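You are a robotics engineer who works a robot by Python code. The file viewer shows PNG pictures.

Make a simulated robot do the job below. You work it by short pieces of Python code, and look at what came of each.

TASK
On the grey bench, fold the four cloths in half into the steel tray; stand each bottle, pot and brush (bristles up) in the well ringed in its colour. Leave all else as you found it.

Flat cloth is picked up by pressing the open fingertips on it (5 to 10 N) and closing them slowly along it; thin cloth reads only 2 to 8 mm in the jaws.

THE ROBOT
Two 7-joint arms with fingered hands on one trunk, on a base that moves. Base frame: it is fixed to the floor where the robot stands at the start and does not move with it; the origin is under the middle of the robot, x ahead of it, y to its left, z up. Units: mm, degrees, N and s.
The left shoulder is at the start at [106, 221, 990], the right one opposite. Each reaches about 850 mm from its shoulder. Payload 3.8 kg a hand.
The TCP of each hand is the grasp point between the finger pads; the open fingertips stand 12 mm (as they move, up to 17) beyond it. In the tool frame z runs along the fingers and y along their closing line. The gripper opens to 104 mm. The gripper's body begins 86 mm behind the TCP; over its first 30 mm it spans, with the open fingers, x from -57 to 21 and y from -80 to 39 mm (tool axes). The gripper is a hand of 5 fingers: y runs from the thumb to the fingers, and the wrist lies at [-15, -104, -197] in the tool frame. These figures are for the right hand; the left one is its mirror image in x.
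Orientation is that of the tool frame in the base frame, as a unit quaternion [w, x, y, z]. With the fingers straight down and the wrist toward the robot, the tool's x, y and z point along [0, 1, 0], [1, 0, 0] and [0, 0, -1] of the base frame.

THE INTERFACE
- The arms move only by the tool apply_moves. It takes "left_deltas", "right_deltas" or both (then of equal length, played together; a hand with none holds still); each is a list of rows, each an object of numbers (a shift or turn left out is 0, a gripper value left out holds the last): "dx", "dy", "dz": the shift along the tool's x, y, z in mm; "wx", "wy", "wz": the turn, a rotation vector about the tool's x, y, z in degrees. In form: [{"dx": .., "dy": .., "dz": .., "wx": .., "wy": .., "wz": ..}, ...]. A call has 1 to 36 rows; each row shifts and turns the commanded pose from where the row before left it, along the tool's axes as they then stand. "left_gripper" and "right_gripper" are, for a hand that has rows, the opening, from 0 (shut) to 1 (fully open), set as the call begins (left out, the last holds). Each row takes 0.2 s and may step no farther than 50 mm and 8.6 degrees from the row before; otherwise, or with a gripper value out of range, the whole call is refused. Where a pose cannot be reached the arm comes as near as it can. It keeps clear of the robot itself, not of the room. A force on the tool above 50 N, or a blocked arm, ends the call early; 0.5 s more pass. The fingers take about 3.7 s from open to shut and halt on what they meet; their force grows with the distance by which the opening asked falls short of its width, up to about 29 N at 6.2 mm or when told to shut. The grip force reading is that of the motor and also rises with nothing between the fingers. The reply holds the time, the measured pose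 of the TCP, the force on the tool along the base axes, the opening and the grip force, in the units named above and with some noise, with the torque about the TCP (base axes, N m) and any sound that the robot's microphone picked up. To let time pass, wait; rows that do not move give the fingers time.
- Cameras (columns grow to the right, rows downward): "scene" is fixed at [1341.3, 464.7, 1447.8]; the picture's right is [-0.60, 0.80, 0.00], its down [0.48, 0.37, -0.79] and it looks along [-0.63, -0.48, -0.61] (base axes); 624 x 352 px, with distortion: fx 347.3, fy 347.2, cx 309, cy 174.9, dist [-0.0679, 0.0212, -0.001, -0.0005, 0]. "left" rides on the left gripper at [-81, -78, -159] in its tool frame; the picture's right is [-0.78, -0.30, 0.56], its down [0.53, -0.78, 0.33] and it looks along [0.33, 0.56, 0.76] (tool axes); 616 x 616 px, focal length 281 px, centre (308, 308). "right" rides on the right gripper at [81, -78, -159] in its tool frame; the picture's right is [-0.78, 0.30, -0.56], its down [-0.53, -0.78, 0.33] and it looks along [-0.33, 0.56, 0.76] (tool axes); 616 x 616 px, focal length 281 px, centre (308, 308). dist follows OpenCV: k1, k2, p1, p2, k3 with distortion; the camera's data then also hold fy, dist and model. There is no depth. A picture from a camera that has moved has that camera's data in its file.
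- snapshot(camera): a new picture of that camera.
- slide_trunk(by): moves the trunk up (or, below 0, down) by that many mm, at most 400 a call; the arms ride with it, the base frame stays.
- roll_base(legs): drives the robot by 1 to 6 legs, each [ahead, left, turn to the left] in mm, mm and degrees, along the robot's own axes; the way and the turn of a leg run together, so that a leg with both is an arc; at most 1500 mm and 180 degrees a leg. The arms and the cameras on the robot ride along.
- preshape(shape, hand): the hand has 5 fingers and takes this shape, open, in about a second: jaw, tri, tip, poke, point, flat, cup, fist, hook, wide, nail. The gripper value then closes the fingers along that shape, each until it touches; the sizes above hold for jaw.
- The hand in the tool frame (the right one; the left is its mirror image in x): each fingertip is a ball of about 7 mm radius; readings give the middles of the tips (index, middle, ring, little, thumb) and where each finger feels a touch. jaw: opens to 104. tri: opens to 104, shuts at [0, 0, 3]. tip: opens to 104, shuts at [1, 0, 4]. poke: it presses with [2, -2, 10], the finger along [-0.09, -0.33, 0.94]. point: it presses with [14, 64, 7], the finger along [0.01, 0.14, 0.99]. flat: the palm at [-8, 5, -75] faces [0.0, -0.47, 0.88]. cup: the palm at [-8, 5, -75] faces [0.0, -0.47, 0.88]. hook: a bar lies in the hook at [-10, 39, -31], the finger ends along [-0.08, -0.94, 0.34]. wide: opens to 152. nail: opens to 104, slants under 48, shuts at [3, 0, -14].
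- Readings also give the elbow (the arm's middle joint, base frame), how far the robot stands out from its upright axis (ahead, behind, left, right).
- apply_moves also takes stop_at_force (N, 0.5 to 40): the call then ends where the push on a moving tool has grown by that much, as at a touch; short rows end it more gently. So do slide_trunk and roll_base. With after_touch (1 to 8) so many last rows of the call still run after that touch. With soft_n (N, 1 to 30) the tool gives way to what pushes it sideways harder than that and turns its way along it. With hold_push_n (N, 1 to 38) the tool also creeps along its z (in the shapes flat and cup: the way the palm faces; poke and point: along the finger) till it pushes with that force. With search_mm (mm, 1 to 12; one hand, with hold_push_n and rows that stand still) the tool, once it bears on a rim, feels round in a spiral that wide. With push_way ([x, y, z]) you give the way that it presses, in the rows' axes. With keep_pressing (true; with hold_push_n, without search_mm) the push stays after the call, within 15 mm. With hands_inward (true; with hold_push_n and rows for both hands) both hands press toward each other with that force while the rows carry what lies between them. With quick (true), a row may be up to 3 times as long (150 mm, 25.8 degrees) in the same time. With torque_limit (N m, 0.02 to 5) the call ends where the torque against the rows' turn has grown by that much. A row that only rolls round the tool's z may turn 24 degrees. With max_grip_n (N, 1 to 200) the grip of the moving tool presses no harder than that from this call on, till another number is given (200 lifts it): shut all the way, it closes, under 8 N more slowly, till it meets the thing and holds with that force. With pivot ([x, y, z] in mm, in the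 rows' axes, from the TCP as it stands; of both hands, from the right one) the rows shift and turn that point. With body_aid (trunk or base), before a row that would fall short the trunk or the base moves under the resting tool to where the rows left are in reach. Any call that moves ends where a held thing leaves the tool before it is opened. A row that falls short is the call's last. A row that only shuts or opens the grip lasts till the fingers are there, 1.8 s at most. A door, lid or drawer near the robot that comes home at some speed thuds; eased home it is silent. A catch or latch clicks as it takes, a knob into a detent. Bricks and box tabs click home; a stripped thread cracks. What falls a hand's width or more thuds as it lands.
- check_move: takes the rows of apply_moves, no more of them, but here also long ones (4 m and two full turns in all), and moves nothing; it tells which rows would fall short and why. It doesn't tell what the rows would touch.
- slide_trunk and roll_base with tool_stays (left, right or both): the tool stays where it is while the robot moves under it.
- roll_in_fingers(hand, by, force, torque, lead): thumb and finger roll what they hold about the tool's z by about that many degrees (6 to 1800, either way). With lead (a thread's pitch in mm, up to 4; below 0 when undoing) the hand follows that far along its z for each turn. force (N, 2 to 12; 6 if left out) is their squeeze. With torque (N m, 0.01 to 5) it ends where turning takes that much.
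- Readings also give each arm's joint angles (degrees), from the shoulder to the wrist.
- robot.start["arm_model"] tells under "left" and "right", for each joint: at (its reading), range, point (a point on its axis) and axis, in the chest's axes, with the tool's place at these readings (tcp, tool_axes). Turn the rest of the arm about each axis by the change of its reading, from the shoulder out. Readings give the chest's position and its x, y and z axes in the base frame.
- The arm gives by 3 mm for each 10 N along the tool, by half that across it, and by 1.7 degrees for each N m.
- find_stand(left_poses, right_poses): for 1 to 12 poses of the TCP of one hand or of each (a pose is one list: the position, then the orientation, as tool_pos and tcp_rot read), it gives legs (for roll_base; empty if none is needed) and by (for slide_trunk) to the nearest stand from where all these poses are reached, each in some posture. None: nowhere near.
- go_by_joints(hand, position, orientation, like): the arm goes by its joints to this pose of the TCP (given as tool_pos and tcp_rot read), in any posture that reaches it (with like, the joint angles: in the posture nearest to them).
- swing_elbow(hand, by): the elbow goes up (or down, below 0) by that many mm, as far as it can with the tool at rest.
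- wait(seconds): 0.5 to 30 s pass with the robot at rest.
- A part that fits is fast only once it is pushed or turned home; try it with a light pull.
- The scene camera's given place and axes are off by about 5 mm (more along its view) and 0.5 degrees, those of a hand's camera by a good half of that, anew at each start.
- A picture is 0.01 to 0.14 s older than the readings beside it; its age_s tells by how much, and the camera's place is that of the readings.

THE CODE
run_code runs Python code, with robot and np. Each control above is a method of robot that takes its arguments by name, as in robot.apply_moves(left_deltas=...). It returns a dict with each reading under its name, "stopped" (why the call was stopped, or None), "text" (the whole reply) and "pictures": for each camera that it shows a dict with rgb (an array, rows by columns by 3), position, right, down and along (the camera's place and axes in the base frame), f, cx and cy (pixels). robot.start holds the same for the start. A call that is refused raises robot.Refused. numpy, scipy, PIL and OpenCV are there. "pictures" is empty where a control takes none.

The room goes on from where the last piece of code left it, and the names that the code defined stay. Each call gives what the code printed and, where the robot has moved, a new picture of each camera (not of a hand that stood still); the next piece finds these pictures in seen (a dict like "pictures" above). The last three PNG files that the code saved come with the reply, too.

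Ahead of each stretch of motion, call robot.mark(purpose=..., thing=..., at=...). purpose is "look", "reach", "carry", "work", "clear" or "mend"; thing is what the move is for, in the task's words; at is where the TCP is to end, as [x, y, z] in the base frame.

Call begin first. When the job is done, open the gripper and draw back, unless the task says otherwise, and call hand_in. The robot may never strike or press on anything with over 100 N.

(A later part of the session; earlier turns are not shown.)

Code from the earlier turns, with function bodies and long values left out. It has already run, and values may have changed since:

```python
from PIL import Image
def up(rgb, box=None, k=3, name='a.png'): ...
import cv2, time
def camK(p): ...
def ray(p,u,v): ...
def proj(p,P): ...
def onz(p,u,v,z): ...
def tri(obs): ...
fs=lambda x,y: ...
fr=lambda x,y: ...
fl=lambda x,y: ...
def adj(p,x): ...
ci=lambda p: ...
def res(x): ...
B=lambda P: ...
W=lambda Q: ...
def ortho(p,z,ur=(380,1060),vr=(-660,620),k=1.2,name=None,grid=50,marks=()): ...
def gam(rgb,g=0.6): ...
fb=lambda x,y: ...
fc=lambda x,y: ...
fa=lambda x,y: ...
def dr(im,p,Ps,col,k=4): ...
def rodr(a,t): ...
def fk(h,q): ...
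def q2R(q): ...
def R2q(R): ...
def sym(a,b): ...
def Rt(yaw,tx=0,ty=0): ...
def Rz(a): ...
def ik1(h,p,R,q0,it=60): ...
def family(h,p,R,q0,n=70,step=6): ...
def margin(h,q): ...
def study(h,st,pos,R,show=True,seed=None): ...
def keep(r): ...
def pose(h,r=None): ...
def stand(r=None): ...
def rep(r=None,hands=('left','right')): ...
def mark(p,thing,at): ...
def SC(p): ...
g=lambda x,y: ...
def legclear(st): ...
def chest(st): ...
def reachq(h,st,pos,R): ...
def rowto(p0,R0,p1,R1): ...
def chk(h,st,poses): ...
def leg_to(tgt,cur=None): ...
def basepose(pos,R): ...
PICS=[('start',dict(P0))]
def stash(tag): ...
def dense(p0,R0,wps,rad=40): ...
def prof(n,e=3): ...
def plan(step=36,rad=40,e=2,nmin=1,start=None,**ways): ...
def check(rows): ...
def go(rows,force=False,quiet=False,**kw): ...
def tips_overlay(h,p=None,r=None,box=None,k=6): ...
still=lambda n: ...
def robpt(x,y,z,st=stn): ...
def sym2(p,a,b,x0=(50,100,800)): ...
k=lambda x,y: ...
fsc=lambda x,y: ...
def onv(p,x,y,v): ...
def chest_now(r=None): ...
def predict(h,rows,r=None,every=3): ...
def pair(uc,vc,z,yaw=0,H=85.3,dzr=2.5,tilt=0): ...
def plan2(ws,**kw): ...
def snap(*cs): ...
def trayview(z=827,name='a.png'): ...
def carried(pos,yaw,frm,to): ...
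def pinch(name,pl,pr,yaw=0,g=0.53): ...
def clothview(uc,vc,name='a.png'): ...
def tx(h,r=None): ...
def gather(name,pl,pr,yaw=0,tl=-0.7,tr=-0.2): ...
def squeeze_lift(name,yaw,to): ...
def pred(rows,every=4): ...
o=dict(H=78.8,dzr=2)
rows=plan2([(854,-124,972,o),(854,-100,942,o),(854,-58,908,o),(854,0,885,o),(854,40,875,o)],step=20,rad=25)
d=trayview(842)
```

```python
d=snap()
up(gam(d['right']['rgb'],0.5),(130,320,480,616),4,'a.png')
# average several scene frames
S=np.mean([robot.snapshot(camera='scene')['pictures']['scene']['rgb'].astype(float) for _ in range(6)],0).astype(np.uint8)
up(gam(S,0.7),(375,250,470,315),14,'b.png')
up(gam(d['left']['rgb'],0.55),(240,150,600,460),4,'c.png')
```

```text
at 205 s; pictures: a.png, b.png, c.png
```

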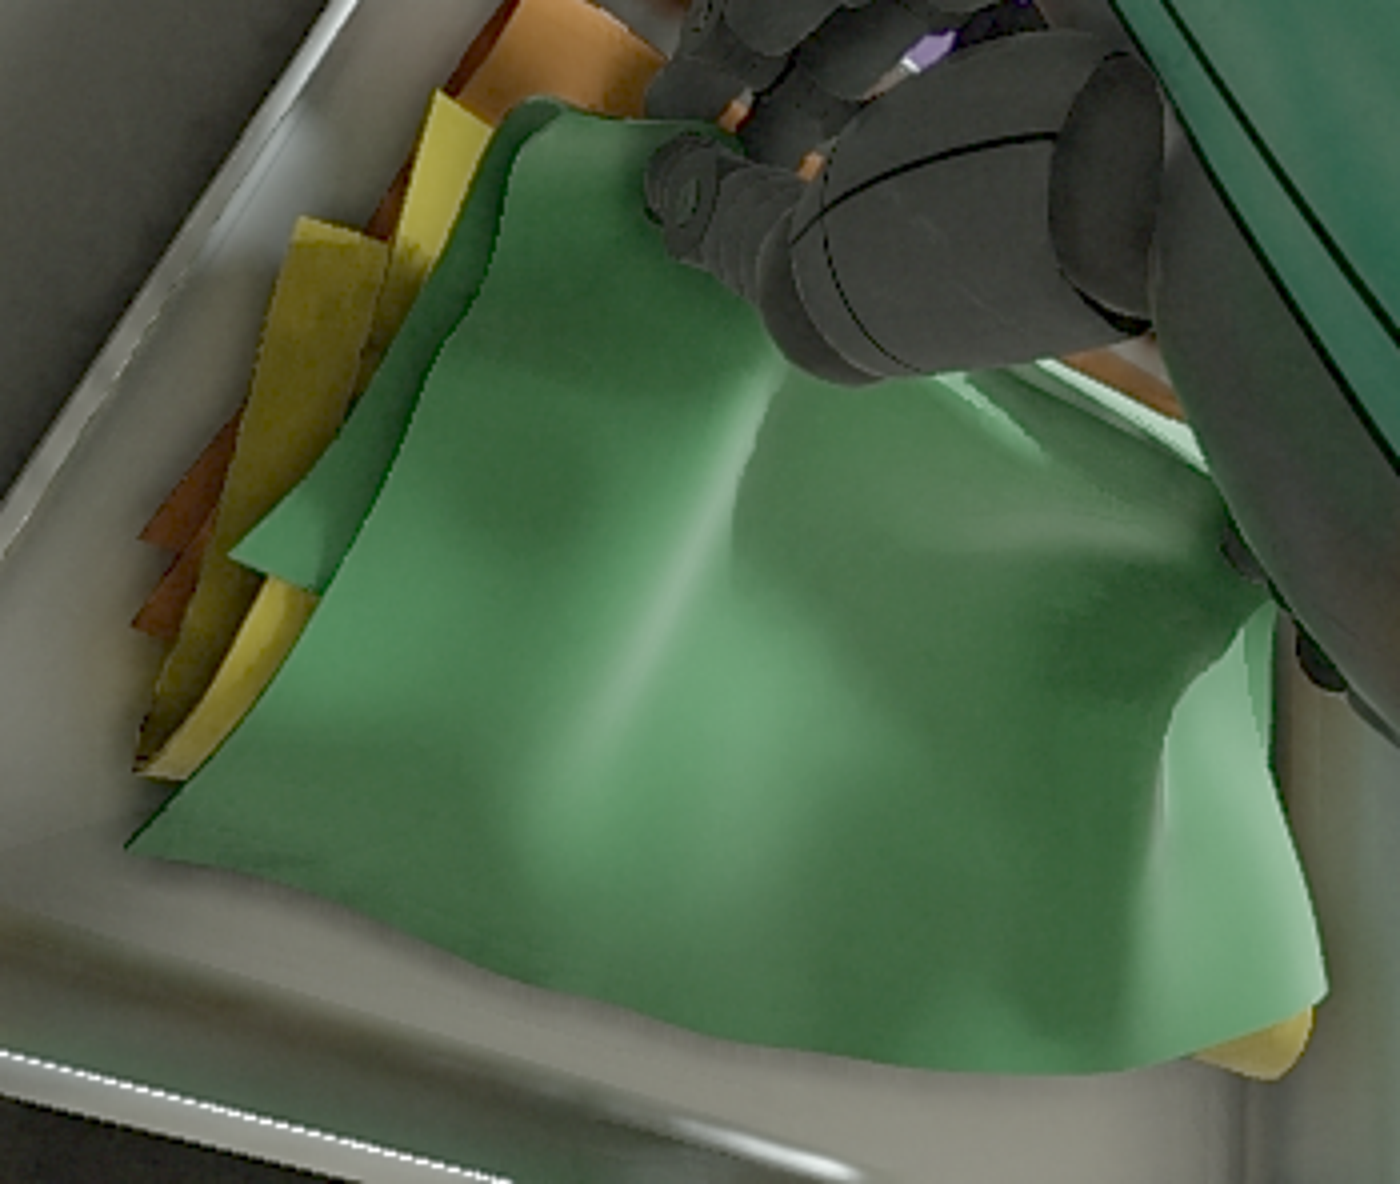

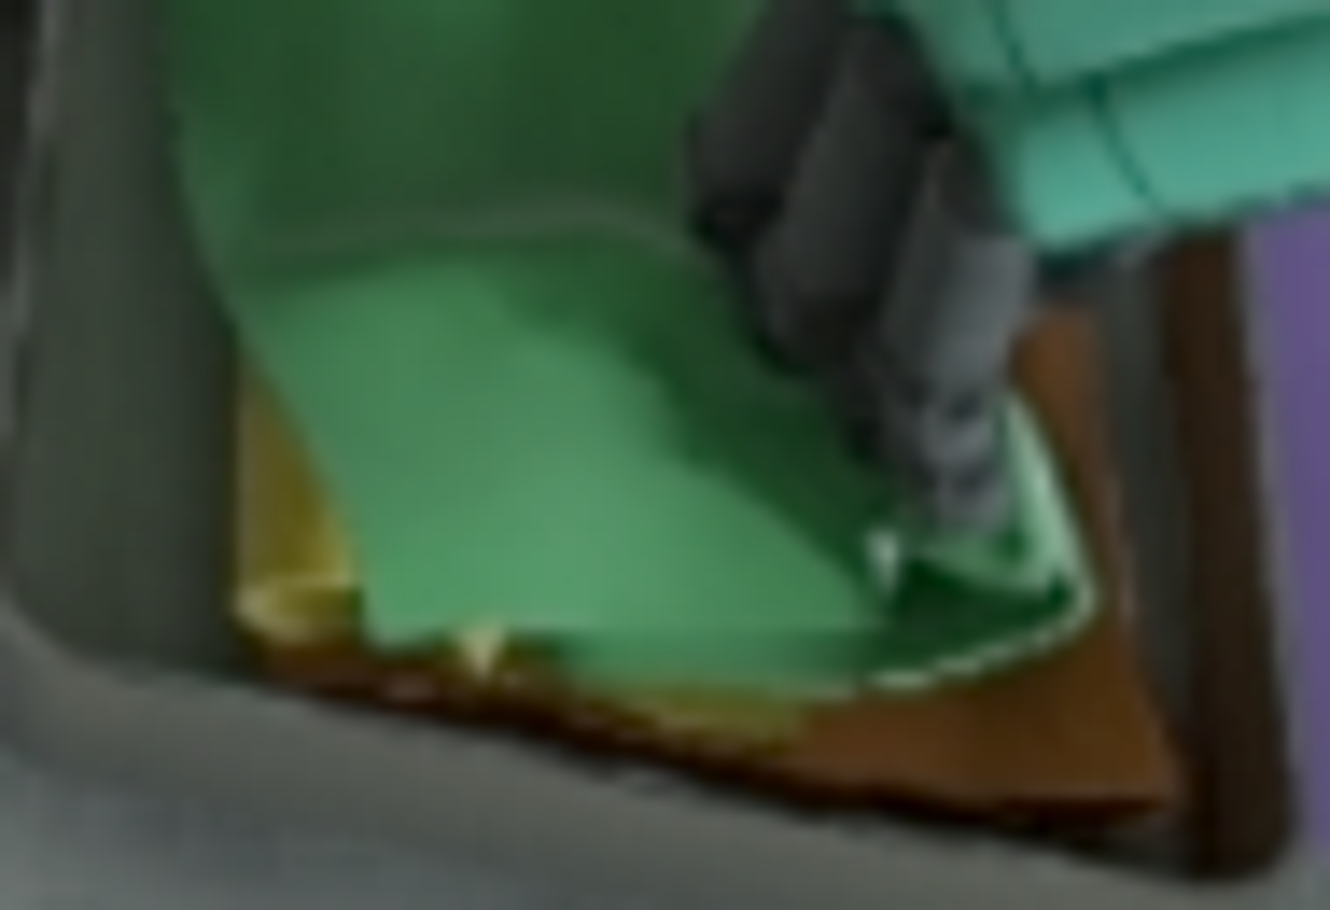

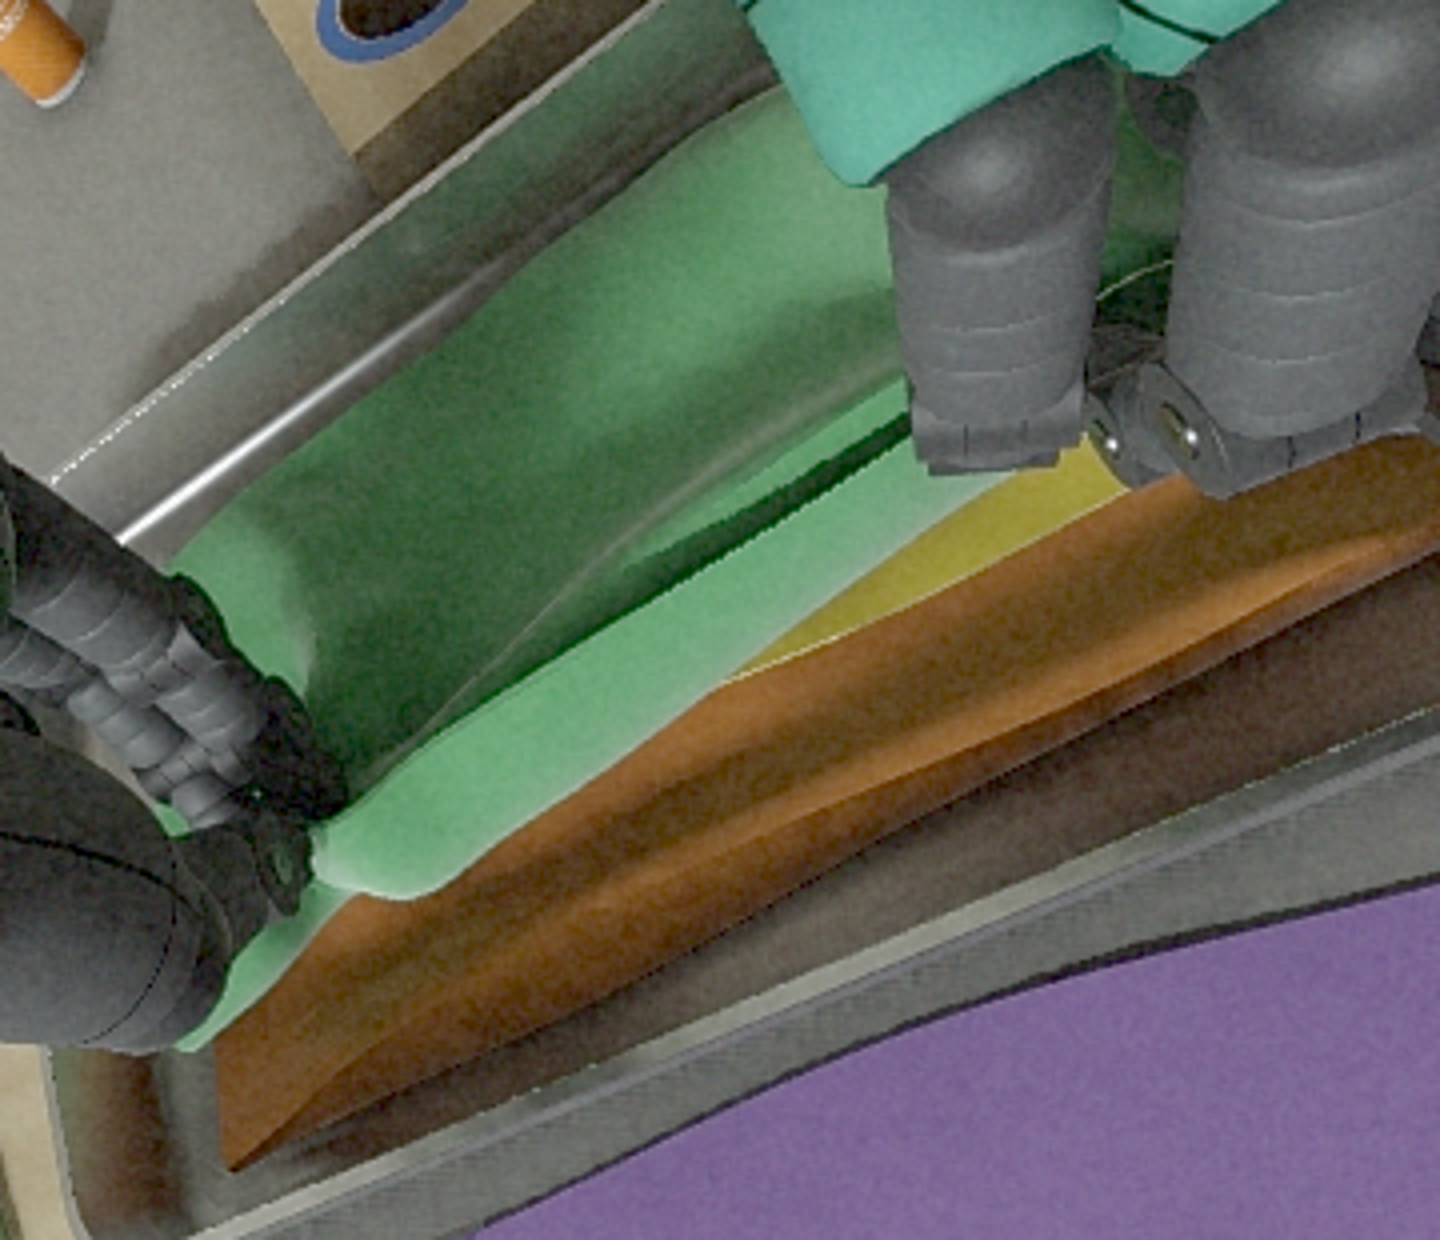

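```python
print([(i,c,list(dd.keys())) for i,(c,dd) in enumerate(PICS)])
for i,(c,dd) in enumerate(PICS):
    if 'right' in dd: print(i,c,B(dd['right']['position']))
```

```text
[(0, 'start', ['scene', 'right', 'left']), (1, 'o_pre', ['scene', 'right', 'left']), (2, 'o_hover', ['scene', 'right', 'left']), (3, 'o_press', ['scene', 'right', 'left']), (4, 'o_pinch', ['scene', 'right', 'left']), (5, 'o_up', ['scene', 'right', 'left']), (6, 'o_rolled', ['scene', 'right', 'left']), (7, 'o_over', ['scene', 'right', 'left']), (8, 46.2, ['scene', 'left', 'right']), (9, 50.5, ['scene', 'left', 'right']), (10, 58.5, ['scene', 'left', 'right']), (11, 58.5, ['scene', 'left', 'right']), (12, 61.5, ['scene', 'left', 'right']), (13, 65.7, ['scene', 'left', 'right']), (14, 65.7, ['scene', 'left', 'right']), (15, 69.0, ['scene', 'left', 'right']), (16, 70.4, ['scene', 'left', 'right']), (17, 77.9, ['scene', 'left', 'right']), (18, 85.2, ['scene', 'left', 'right']), (19, 87.7, ['scene', 'left', 'right']), (20, 94.3, ['scene', 'left', 'right']), (21, 99.2, ['scene', 'left', 'right']), (22, 104.5, ['scene', 'left', 'right']), (23, 110.0, ['scene', 'left', 'right']), (24, 114.8, ['scene', 'left', 'right']), (25, 118.1, ['scene', 'left', 'right']), (26, 124.5, ['scene', 'left', 'right']), (27, 129.2, ['scene', 'left', 'right']), (28, 131.6, ['scene', 'left', 'right']), (29, 137.6, ['scene', 'left', 'right']), (30, 141.5, ['scene', 'left', 'right']), (31, 148.6, ['scene', 'left', 'right']), (32, 153.2, ['scene', 'left', 'right']), (33, 159.6, ['scene', 'left', 'right']), (34, 164.3, ['scene', 'left', 'right']), (35, 165.9, ['scene', 'left', 'right']), (36, 169.7, ['scene', 'left', 'right']), (37, 175.7, ['scene', 'left', 'right']), (38, 175.7, ['scene', 'left', 'right']), (39, 179.1, ['scene',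 'left', 'right']), (40, 184.6, ['scene', 'left', 'right']), (41, 187.0, ['right']), (42, 189.2, ['scene', 'left', 'right']), (43, 192.4, ['scene', 'left', 'right']), (44, 195.0, ['scene', 'left', 'right']), (45, 198.5, ['scene', 'left', 'right']), (46, 201.6, ['scene', 'left', 'right']), (47, 205.1, ['scene', 'left', 'right']), (48, 205.1, ['scene', 'left', 'right'])]
0 start [ 254.7 -279.1 1245. ]
1 o_pre [ 400.3 -386.  1189.5]
2 o_hover [ 399.1 -385.5 1067.1]
3 o_press [ 401.3 -389.1  995.9]
4 o_pinch [ 401.7 -389.5  995.3]
5 o_up [ 402.3 -389.  1035.6]
6 o_rolled [ 665.7 -369.6 1162.1]
7 o_over [ 665.1 -369.6 1162.3]
8 46.2 [ 694.3  -23.9 1020. ]
9 50.5 [ 406.8  153.9 1066.5]
10 58.5 [403.6 151.5 995.2]
11 58.5 [402.5 151.8 995.1]
12 61.5 [ 404.5  152.6 1041. ]
13 65.7 [397.5 156.7 995.2]
14 65.7 [397.5 156.7 995.2]
15 69.0 [397.1 157.2 993.8]
16 70.4 [ 400.8  160.4 1017.9]
17 77.9 [398.4  47.5 995.1]
18 85.2 [398.9  46.4 994.9]
19 87.7 [ 398.7  164.3 1018.5]
20 94.3 [394.5 163.6 994.5]
21 99.2 [394.8 163.1 994.9]
22 104.5 [392.7 166.1 994.6]
23 110.0 [392.6 166.3 994.6]
24 114.8 [ 393.8  167.5 1026.2]
25 118.1 [ 383.   178.2 1157.6]
26 124.5 [ 691.8  -52.4 1073.9]
27 129.2 [ 693.9 -121.3 1026.7]
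28 131.6 [ 693.6 -124.  1030.2]
29 137.6 [ 569.  -126.8 1065.2]
30 141.5 [ 399.8 -110.3 1066. ]
31 148.6 [ 397.  -105.8  994.4]
32 153.2 [ 397.4 -105.9 1029.2]
33 159.6 [ 405.  -101.5  995.9]
34 164.3 [403.4 -83.7 994.8]
35 165.9 [ 405.5  -75.9 1007.6]
36 169.7 [404.9 -75.9 994.2]
37 175.7 [ 406.   -62.7 1016.7]
38 175.7 [ 406.   -62.7 1016.7]
39 179.1 [ 407.6  -48.6 1002.4]
40 184.6 [407.3 -47.5 994.4]
41 187.0 [407.1 -48.  996. ]
42 189.2 [ 398.8  -56.2 1061.5]
43 192.4 [ 555.1 -132.2 1166.9]
44 195.0 [ 688.1 -130.3 1167.3]
45 198.5 [ 692.7  -37.7 1040.3]
46 201.6 [ 695.8 -210.3 1158.1]
47 205.1 [ 693.6  -37.6 1036.1]
48 205.1 [ 693.6  -37.6 1036.1]
at 205 s; pictures: none, as the robot has not moved
```

```python
ids=[8,9,26,27,28,29,30,46]
ims=[cv2.resize(gam(PICS[i][1]['scene']['rgb'][185:320,360:480],0.7),None,fx=4,fy=4,interpolation=cv2.INTER_CUBIC) for i in ids]
Image.fromarray(np.vstack([np.hstack(ims[:4]),np.hstack(ims[4:])])).save('a.png')
ims=[ortho(PICS[i][1]['right'],830,ur=(690,1040),vr=(-110,110),k=2.0) for i in (8,27,28,29)]
Image.fromarray(gam(np.hstack(ims),0.6)).save('b.png')
ims=[ortho(PICS[i][1]['left'],832,ur=(690,1040),vr=(-110,110),k=2.0) for i in (26,27,43,46)]
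Image.fromarray(gam(np.hstack(ims),0.6)).save('c.png')
```

```text
at 205 s; pictures: a.png, b.png, c.png
```

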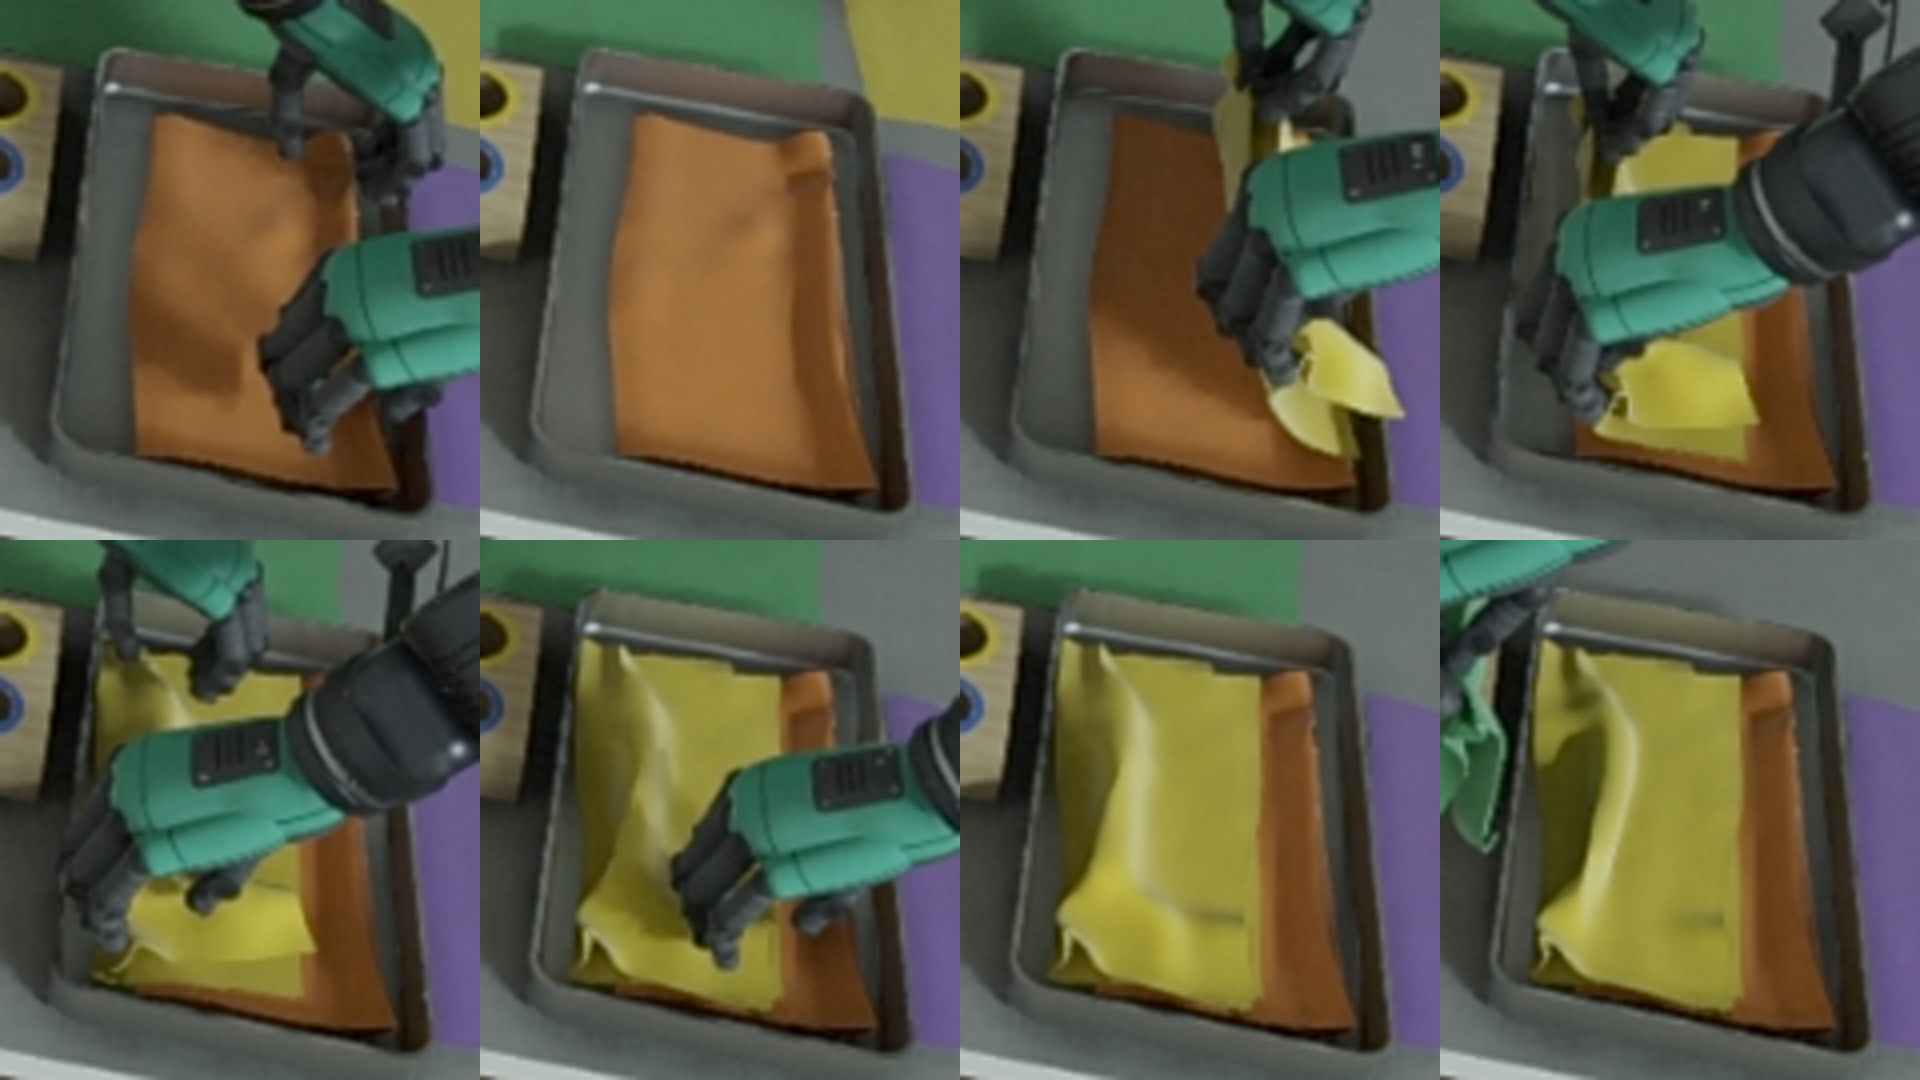

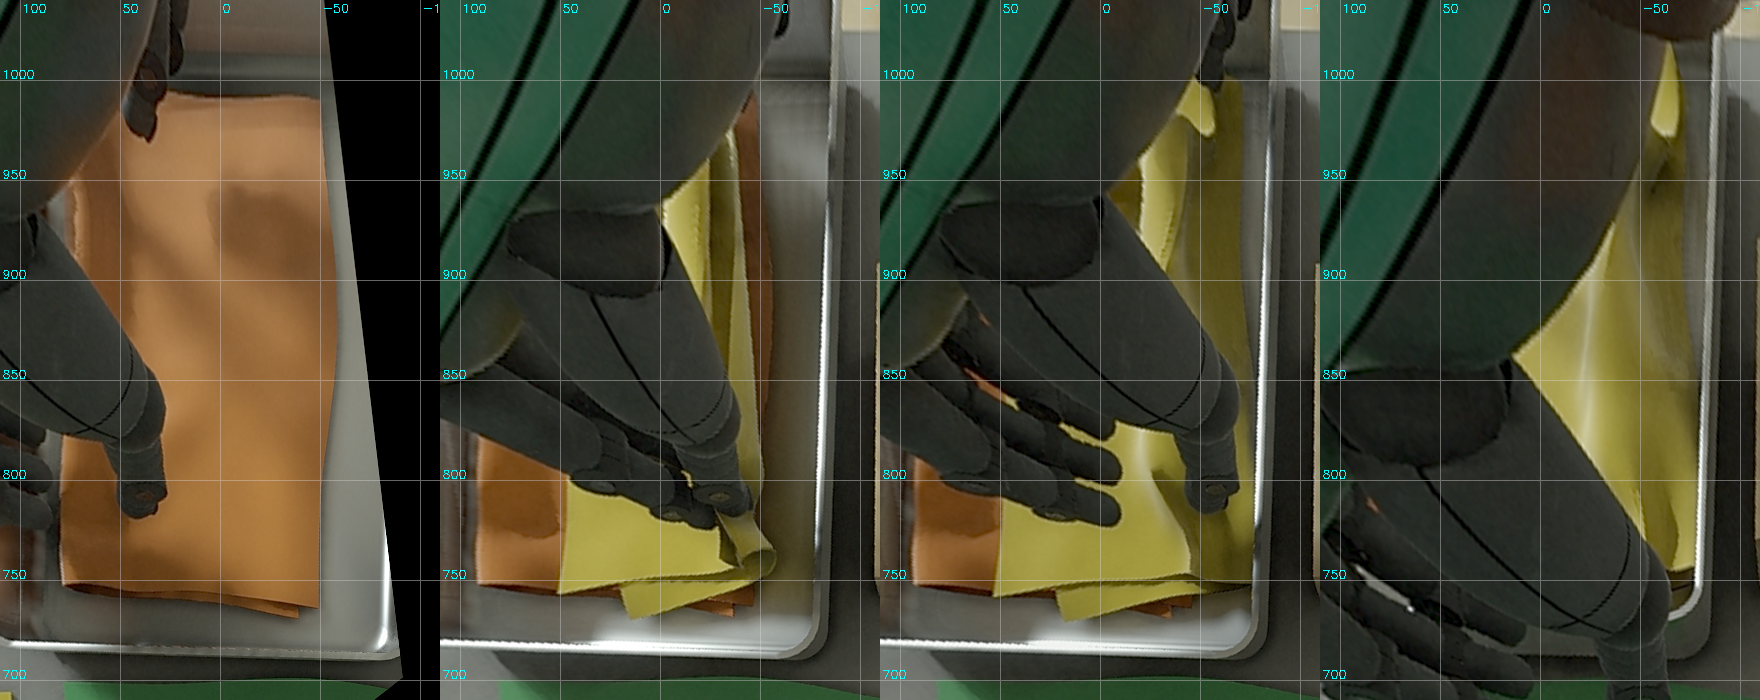

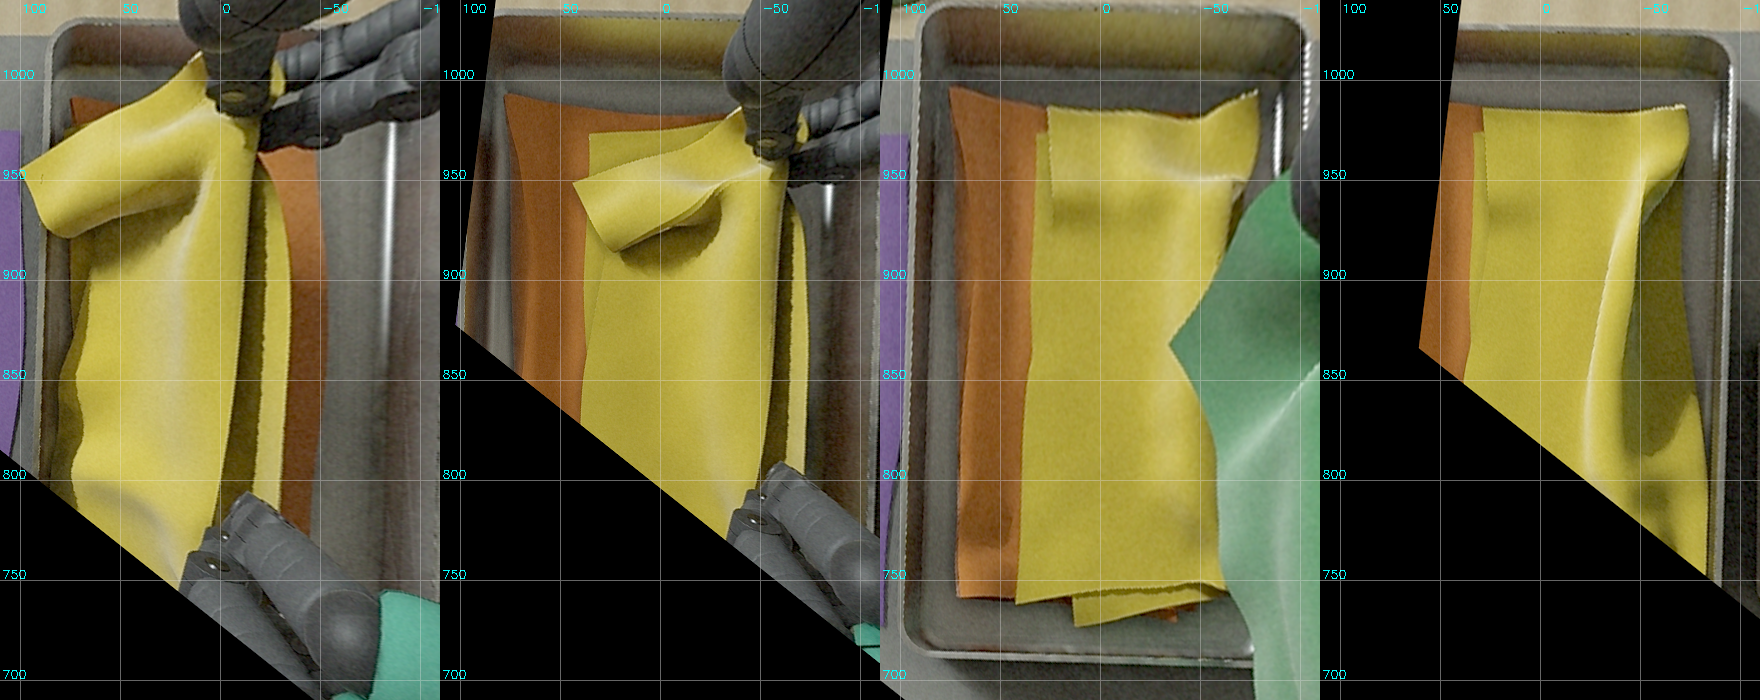

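```python
rows=plan2([(854,8,925,o),(854,-10,965,o),(854,15,1002,o),(854,80,1004,o),(854,116,988,o)],step=26,rad=30)
print(len(rows['left_deltas']),check(rows)); pred(rows)
mark('mend','green cloth',(933,116,988))
r=go(rows)
d=trayview(838)
Image.fromarray(np.hstack([gam(d['left']['rgb']),gam(d['right']['rgb'])])).save('b.png')
```

```text
12 every row is in reach
left 0 [933.   36.  882.2] [ 79  28 -44  66  87 -90 -57] el [658. 265. 985.] wr [ 947.  141. 1079.]
left 4 [932.8  -4.8 962.5] [ 89  21 -44  61  87 -95 -50] el [ 678.  233. 1027.] wr [ 948.  100. 1160.]
left 8 [ 932.8   68.8 1003.2] [  93   28  -41   60   90 -102  -54] el [ 671.  264. 1047.] wr [ 948.  173. 1200.]
left 11 [932.8 116.  988. ] [  90   33  -40   60   91 -103  -58] el [ 661.  288. 1039.] wr [ 948.  220. 1185.]
right 0 [774.8  35.4 883.3] [ 96  18 -80  91  98 -63 -25] el [ 638. -359. 1042.] wr [ 790.  -69. 1081.]
right 4 [775.2  -4.8 964.2] [102  23 -74  93 105 -71 -25] el [ 630. -384. 1076.] wr [ 790. -109. 1161.]
right 8 [ 775.2   68.7 1005.3] [108   9 -74  82 106 -72 -22] el [ 648. -316. 1105.] wr [ 790.  -36. 1202.]
right 11 [775.2 116.  990. ] [108   1 -76  75 104 -70 -21] el [ 651. -275. 1104.] wr [ 790.   12. 1187.]
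t 208.1 stopped None stand [301.8 -44.1  -4.5] chest [ 338.2  -49.5 1083.8]
  left [933.1 115.4 988.3] yaw -90.0 z [-0.002, 0.002, -1.0] F [-0.1 -0.5  0.4] T [0.122, 0.022, 0.02] gap 0.6 gf 29.0
    q [  91   33  -41   60   92 -103  -58] el [ 660.3  288.8 1042.3] tips [[-5.3, 7.3, 4.2], [10.9, 9.9, 5.0], [27.9, 1.6, 0.3], [43.1, 4.4, -11.7], [2.8, 1.1, -1.3]]
  right [775.8 115.9 990.3] yaw 90.1 z [0.001, -0.004, -1.0] F [ 0.1 -0.3 -0.1] T [-0.036, 0.006, 0.01] gap 2.9 gf 14.4
    q [107   1 -76  74 103 -70 -21] el [ 650.  -273.7 1104.1] tips [[6.2, 9.7, 3.9], [-11.2, 5.3, 2.7], [-27.9, 3.0, 0.6], [-43.3, 4.4, -12.2], [0.1, -4.2, 2.2]]
   left joints allow a turn about the tool's z of [30.0, -110.0]
   right joints allow a turn about the tool's z of [120.0, -50.0]
   stops so far 1, the hardest at 75 N
at 208 s; pictures: scene, right, left, a.png, c.png, b.png
```

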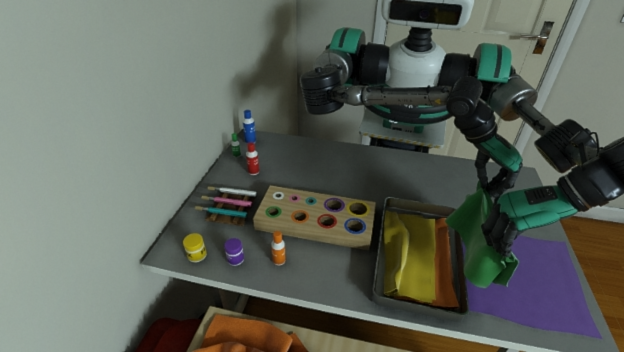

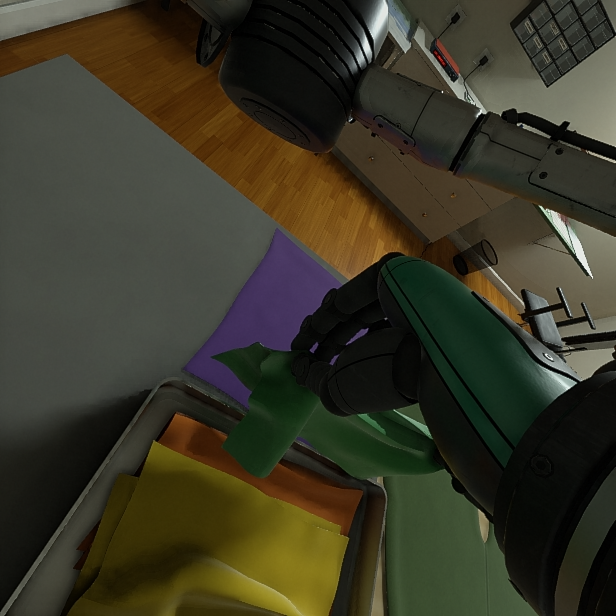

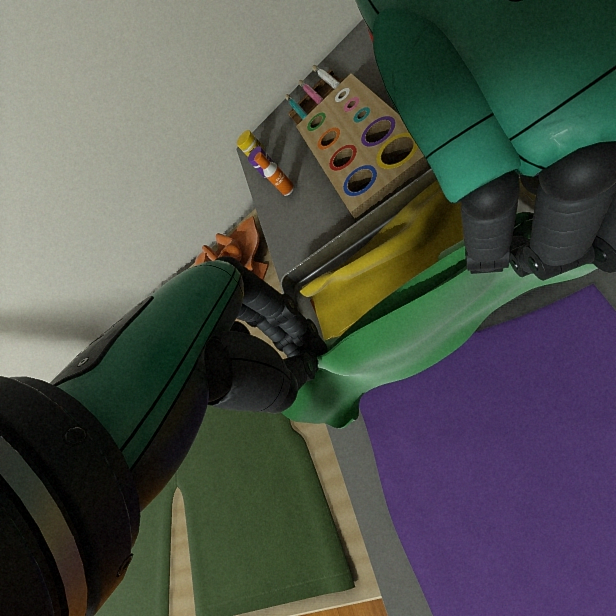

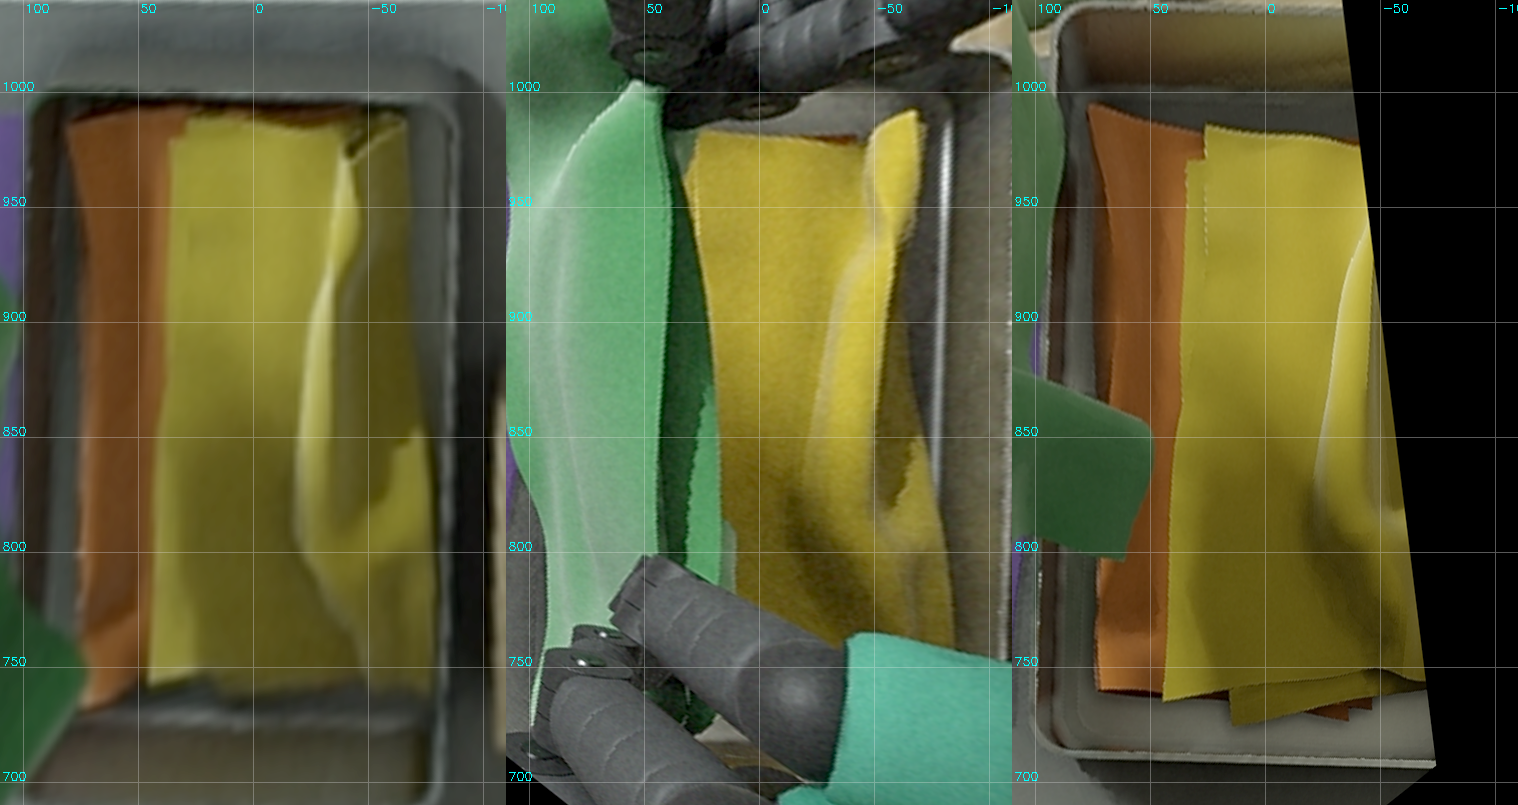

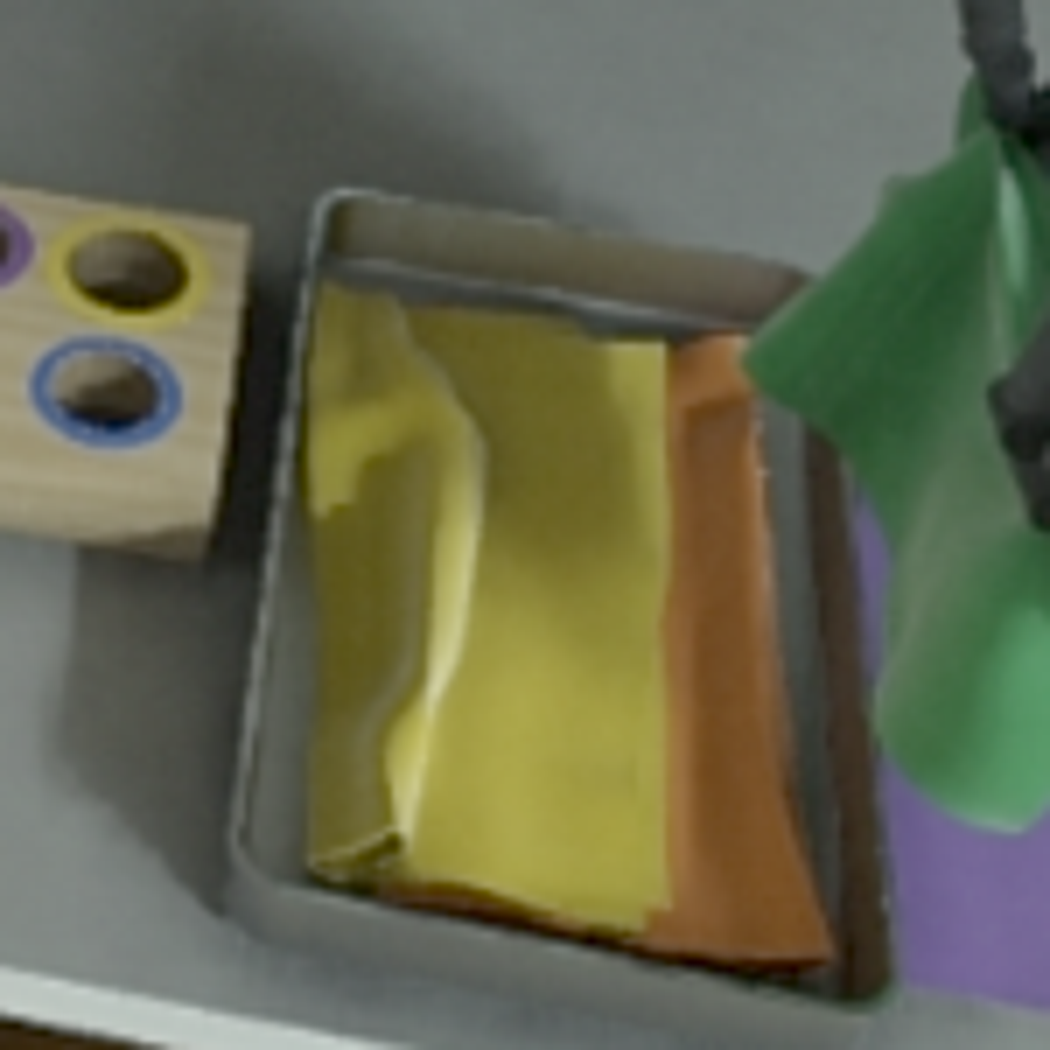

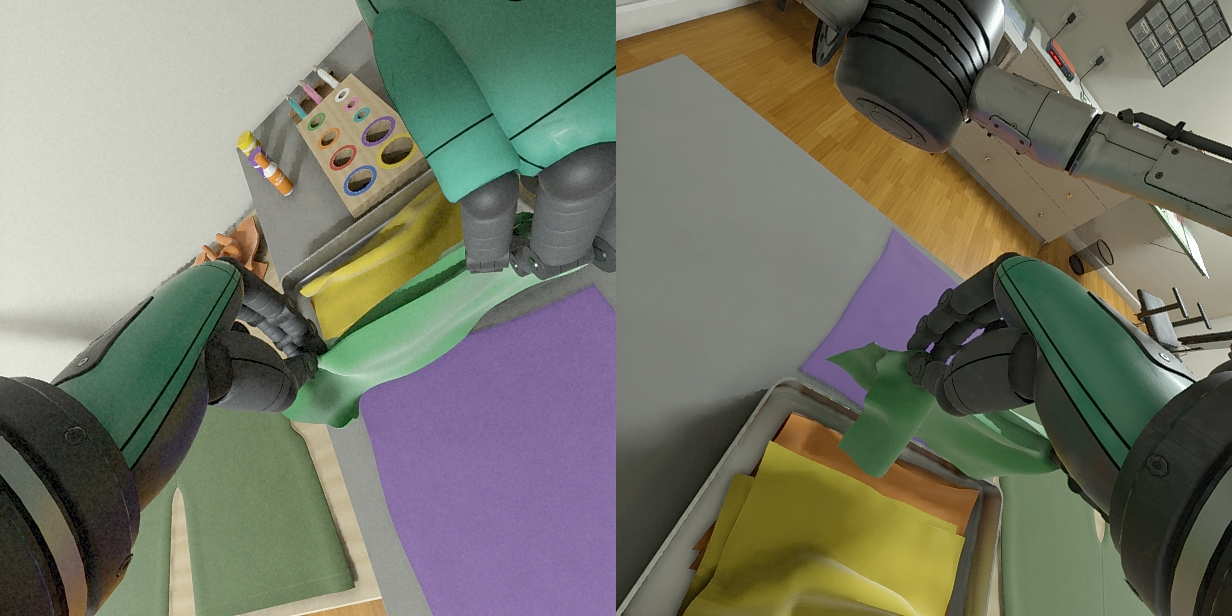

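```python
up(gam(d['right']['rgb'],0.5),(180,310,480,520),5,'a.png')
S=np.mean([robot.snapshot(camera='scene')['pictures']['scene']['rgb'].astype(float) for _ in range(4)],0).astype(np.uint8)
up(gam(S,0.7),(430,170,550,300),9,'b.png')
up(gam(d['left']['rgb'],0.55),(260,220,616,460),4,'c.png')
sc=SC(d['scene'])
for a,b in (((446.2,221.8),(262,477)),((446.2,221.8),(222,445)),((463,195.5),(222,445))):
    X,e=tri([(sc,*a),(d['right'],*b)]); print(B(X),e)
```

```text
[819.6  49.8 903.6] [2.5, 2.5]
[786.1  61.1 872.6] [1.4, 1.4]
[766.5  68.8 942.4] [14.6, 14.6]
at 209 s; pictures: a.png, b.png, c.png
```

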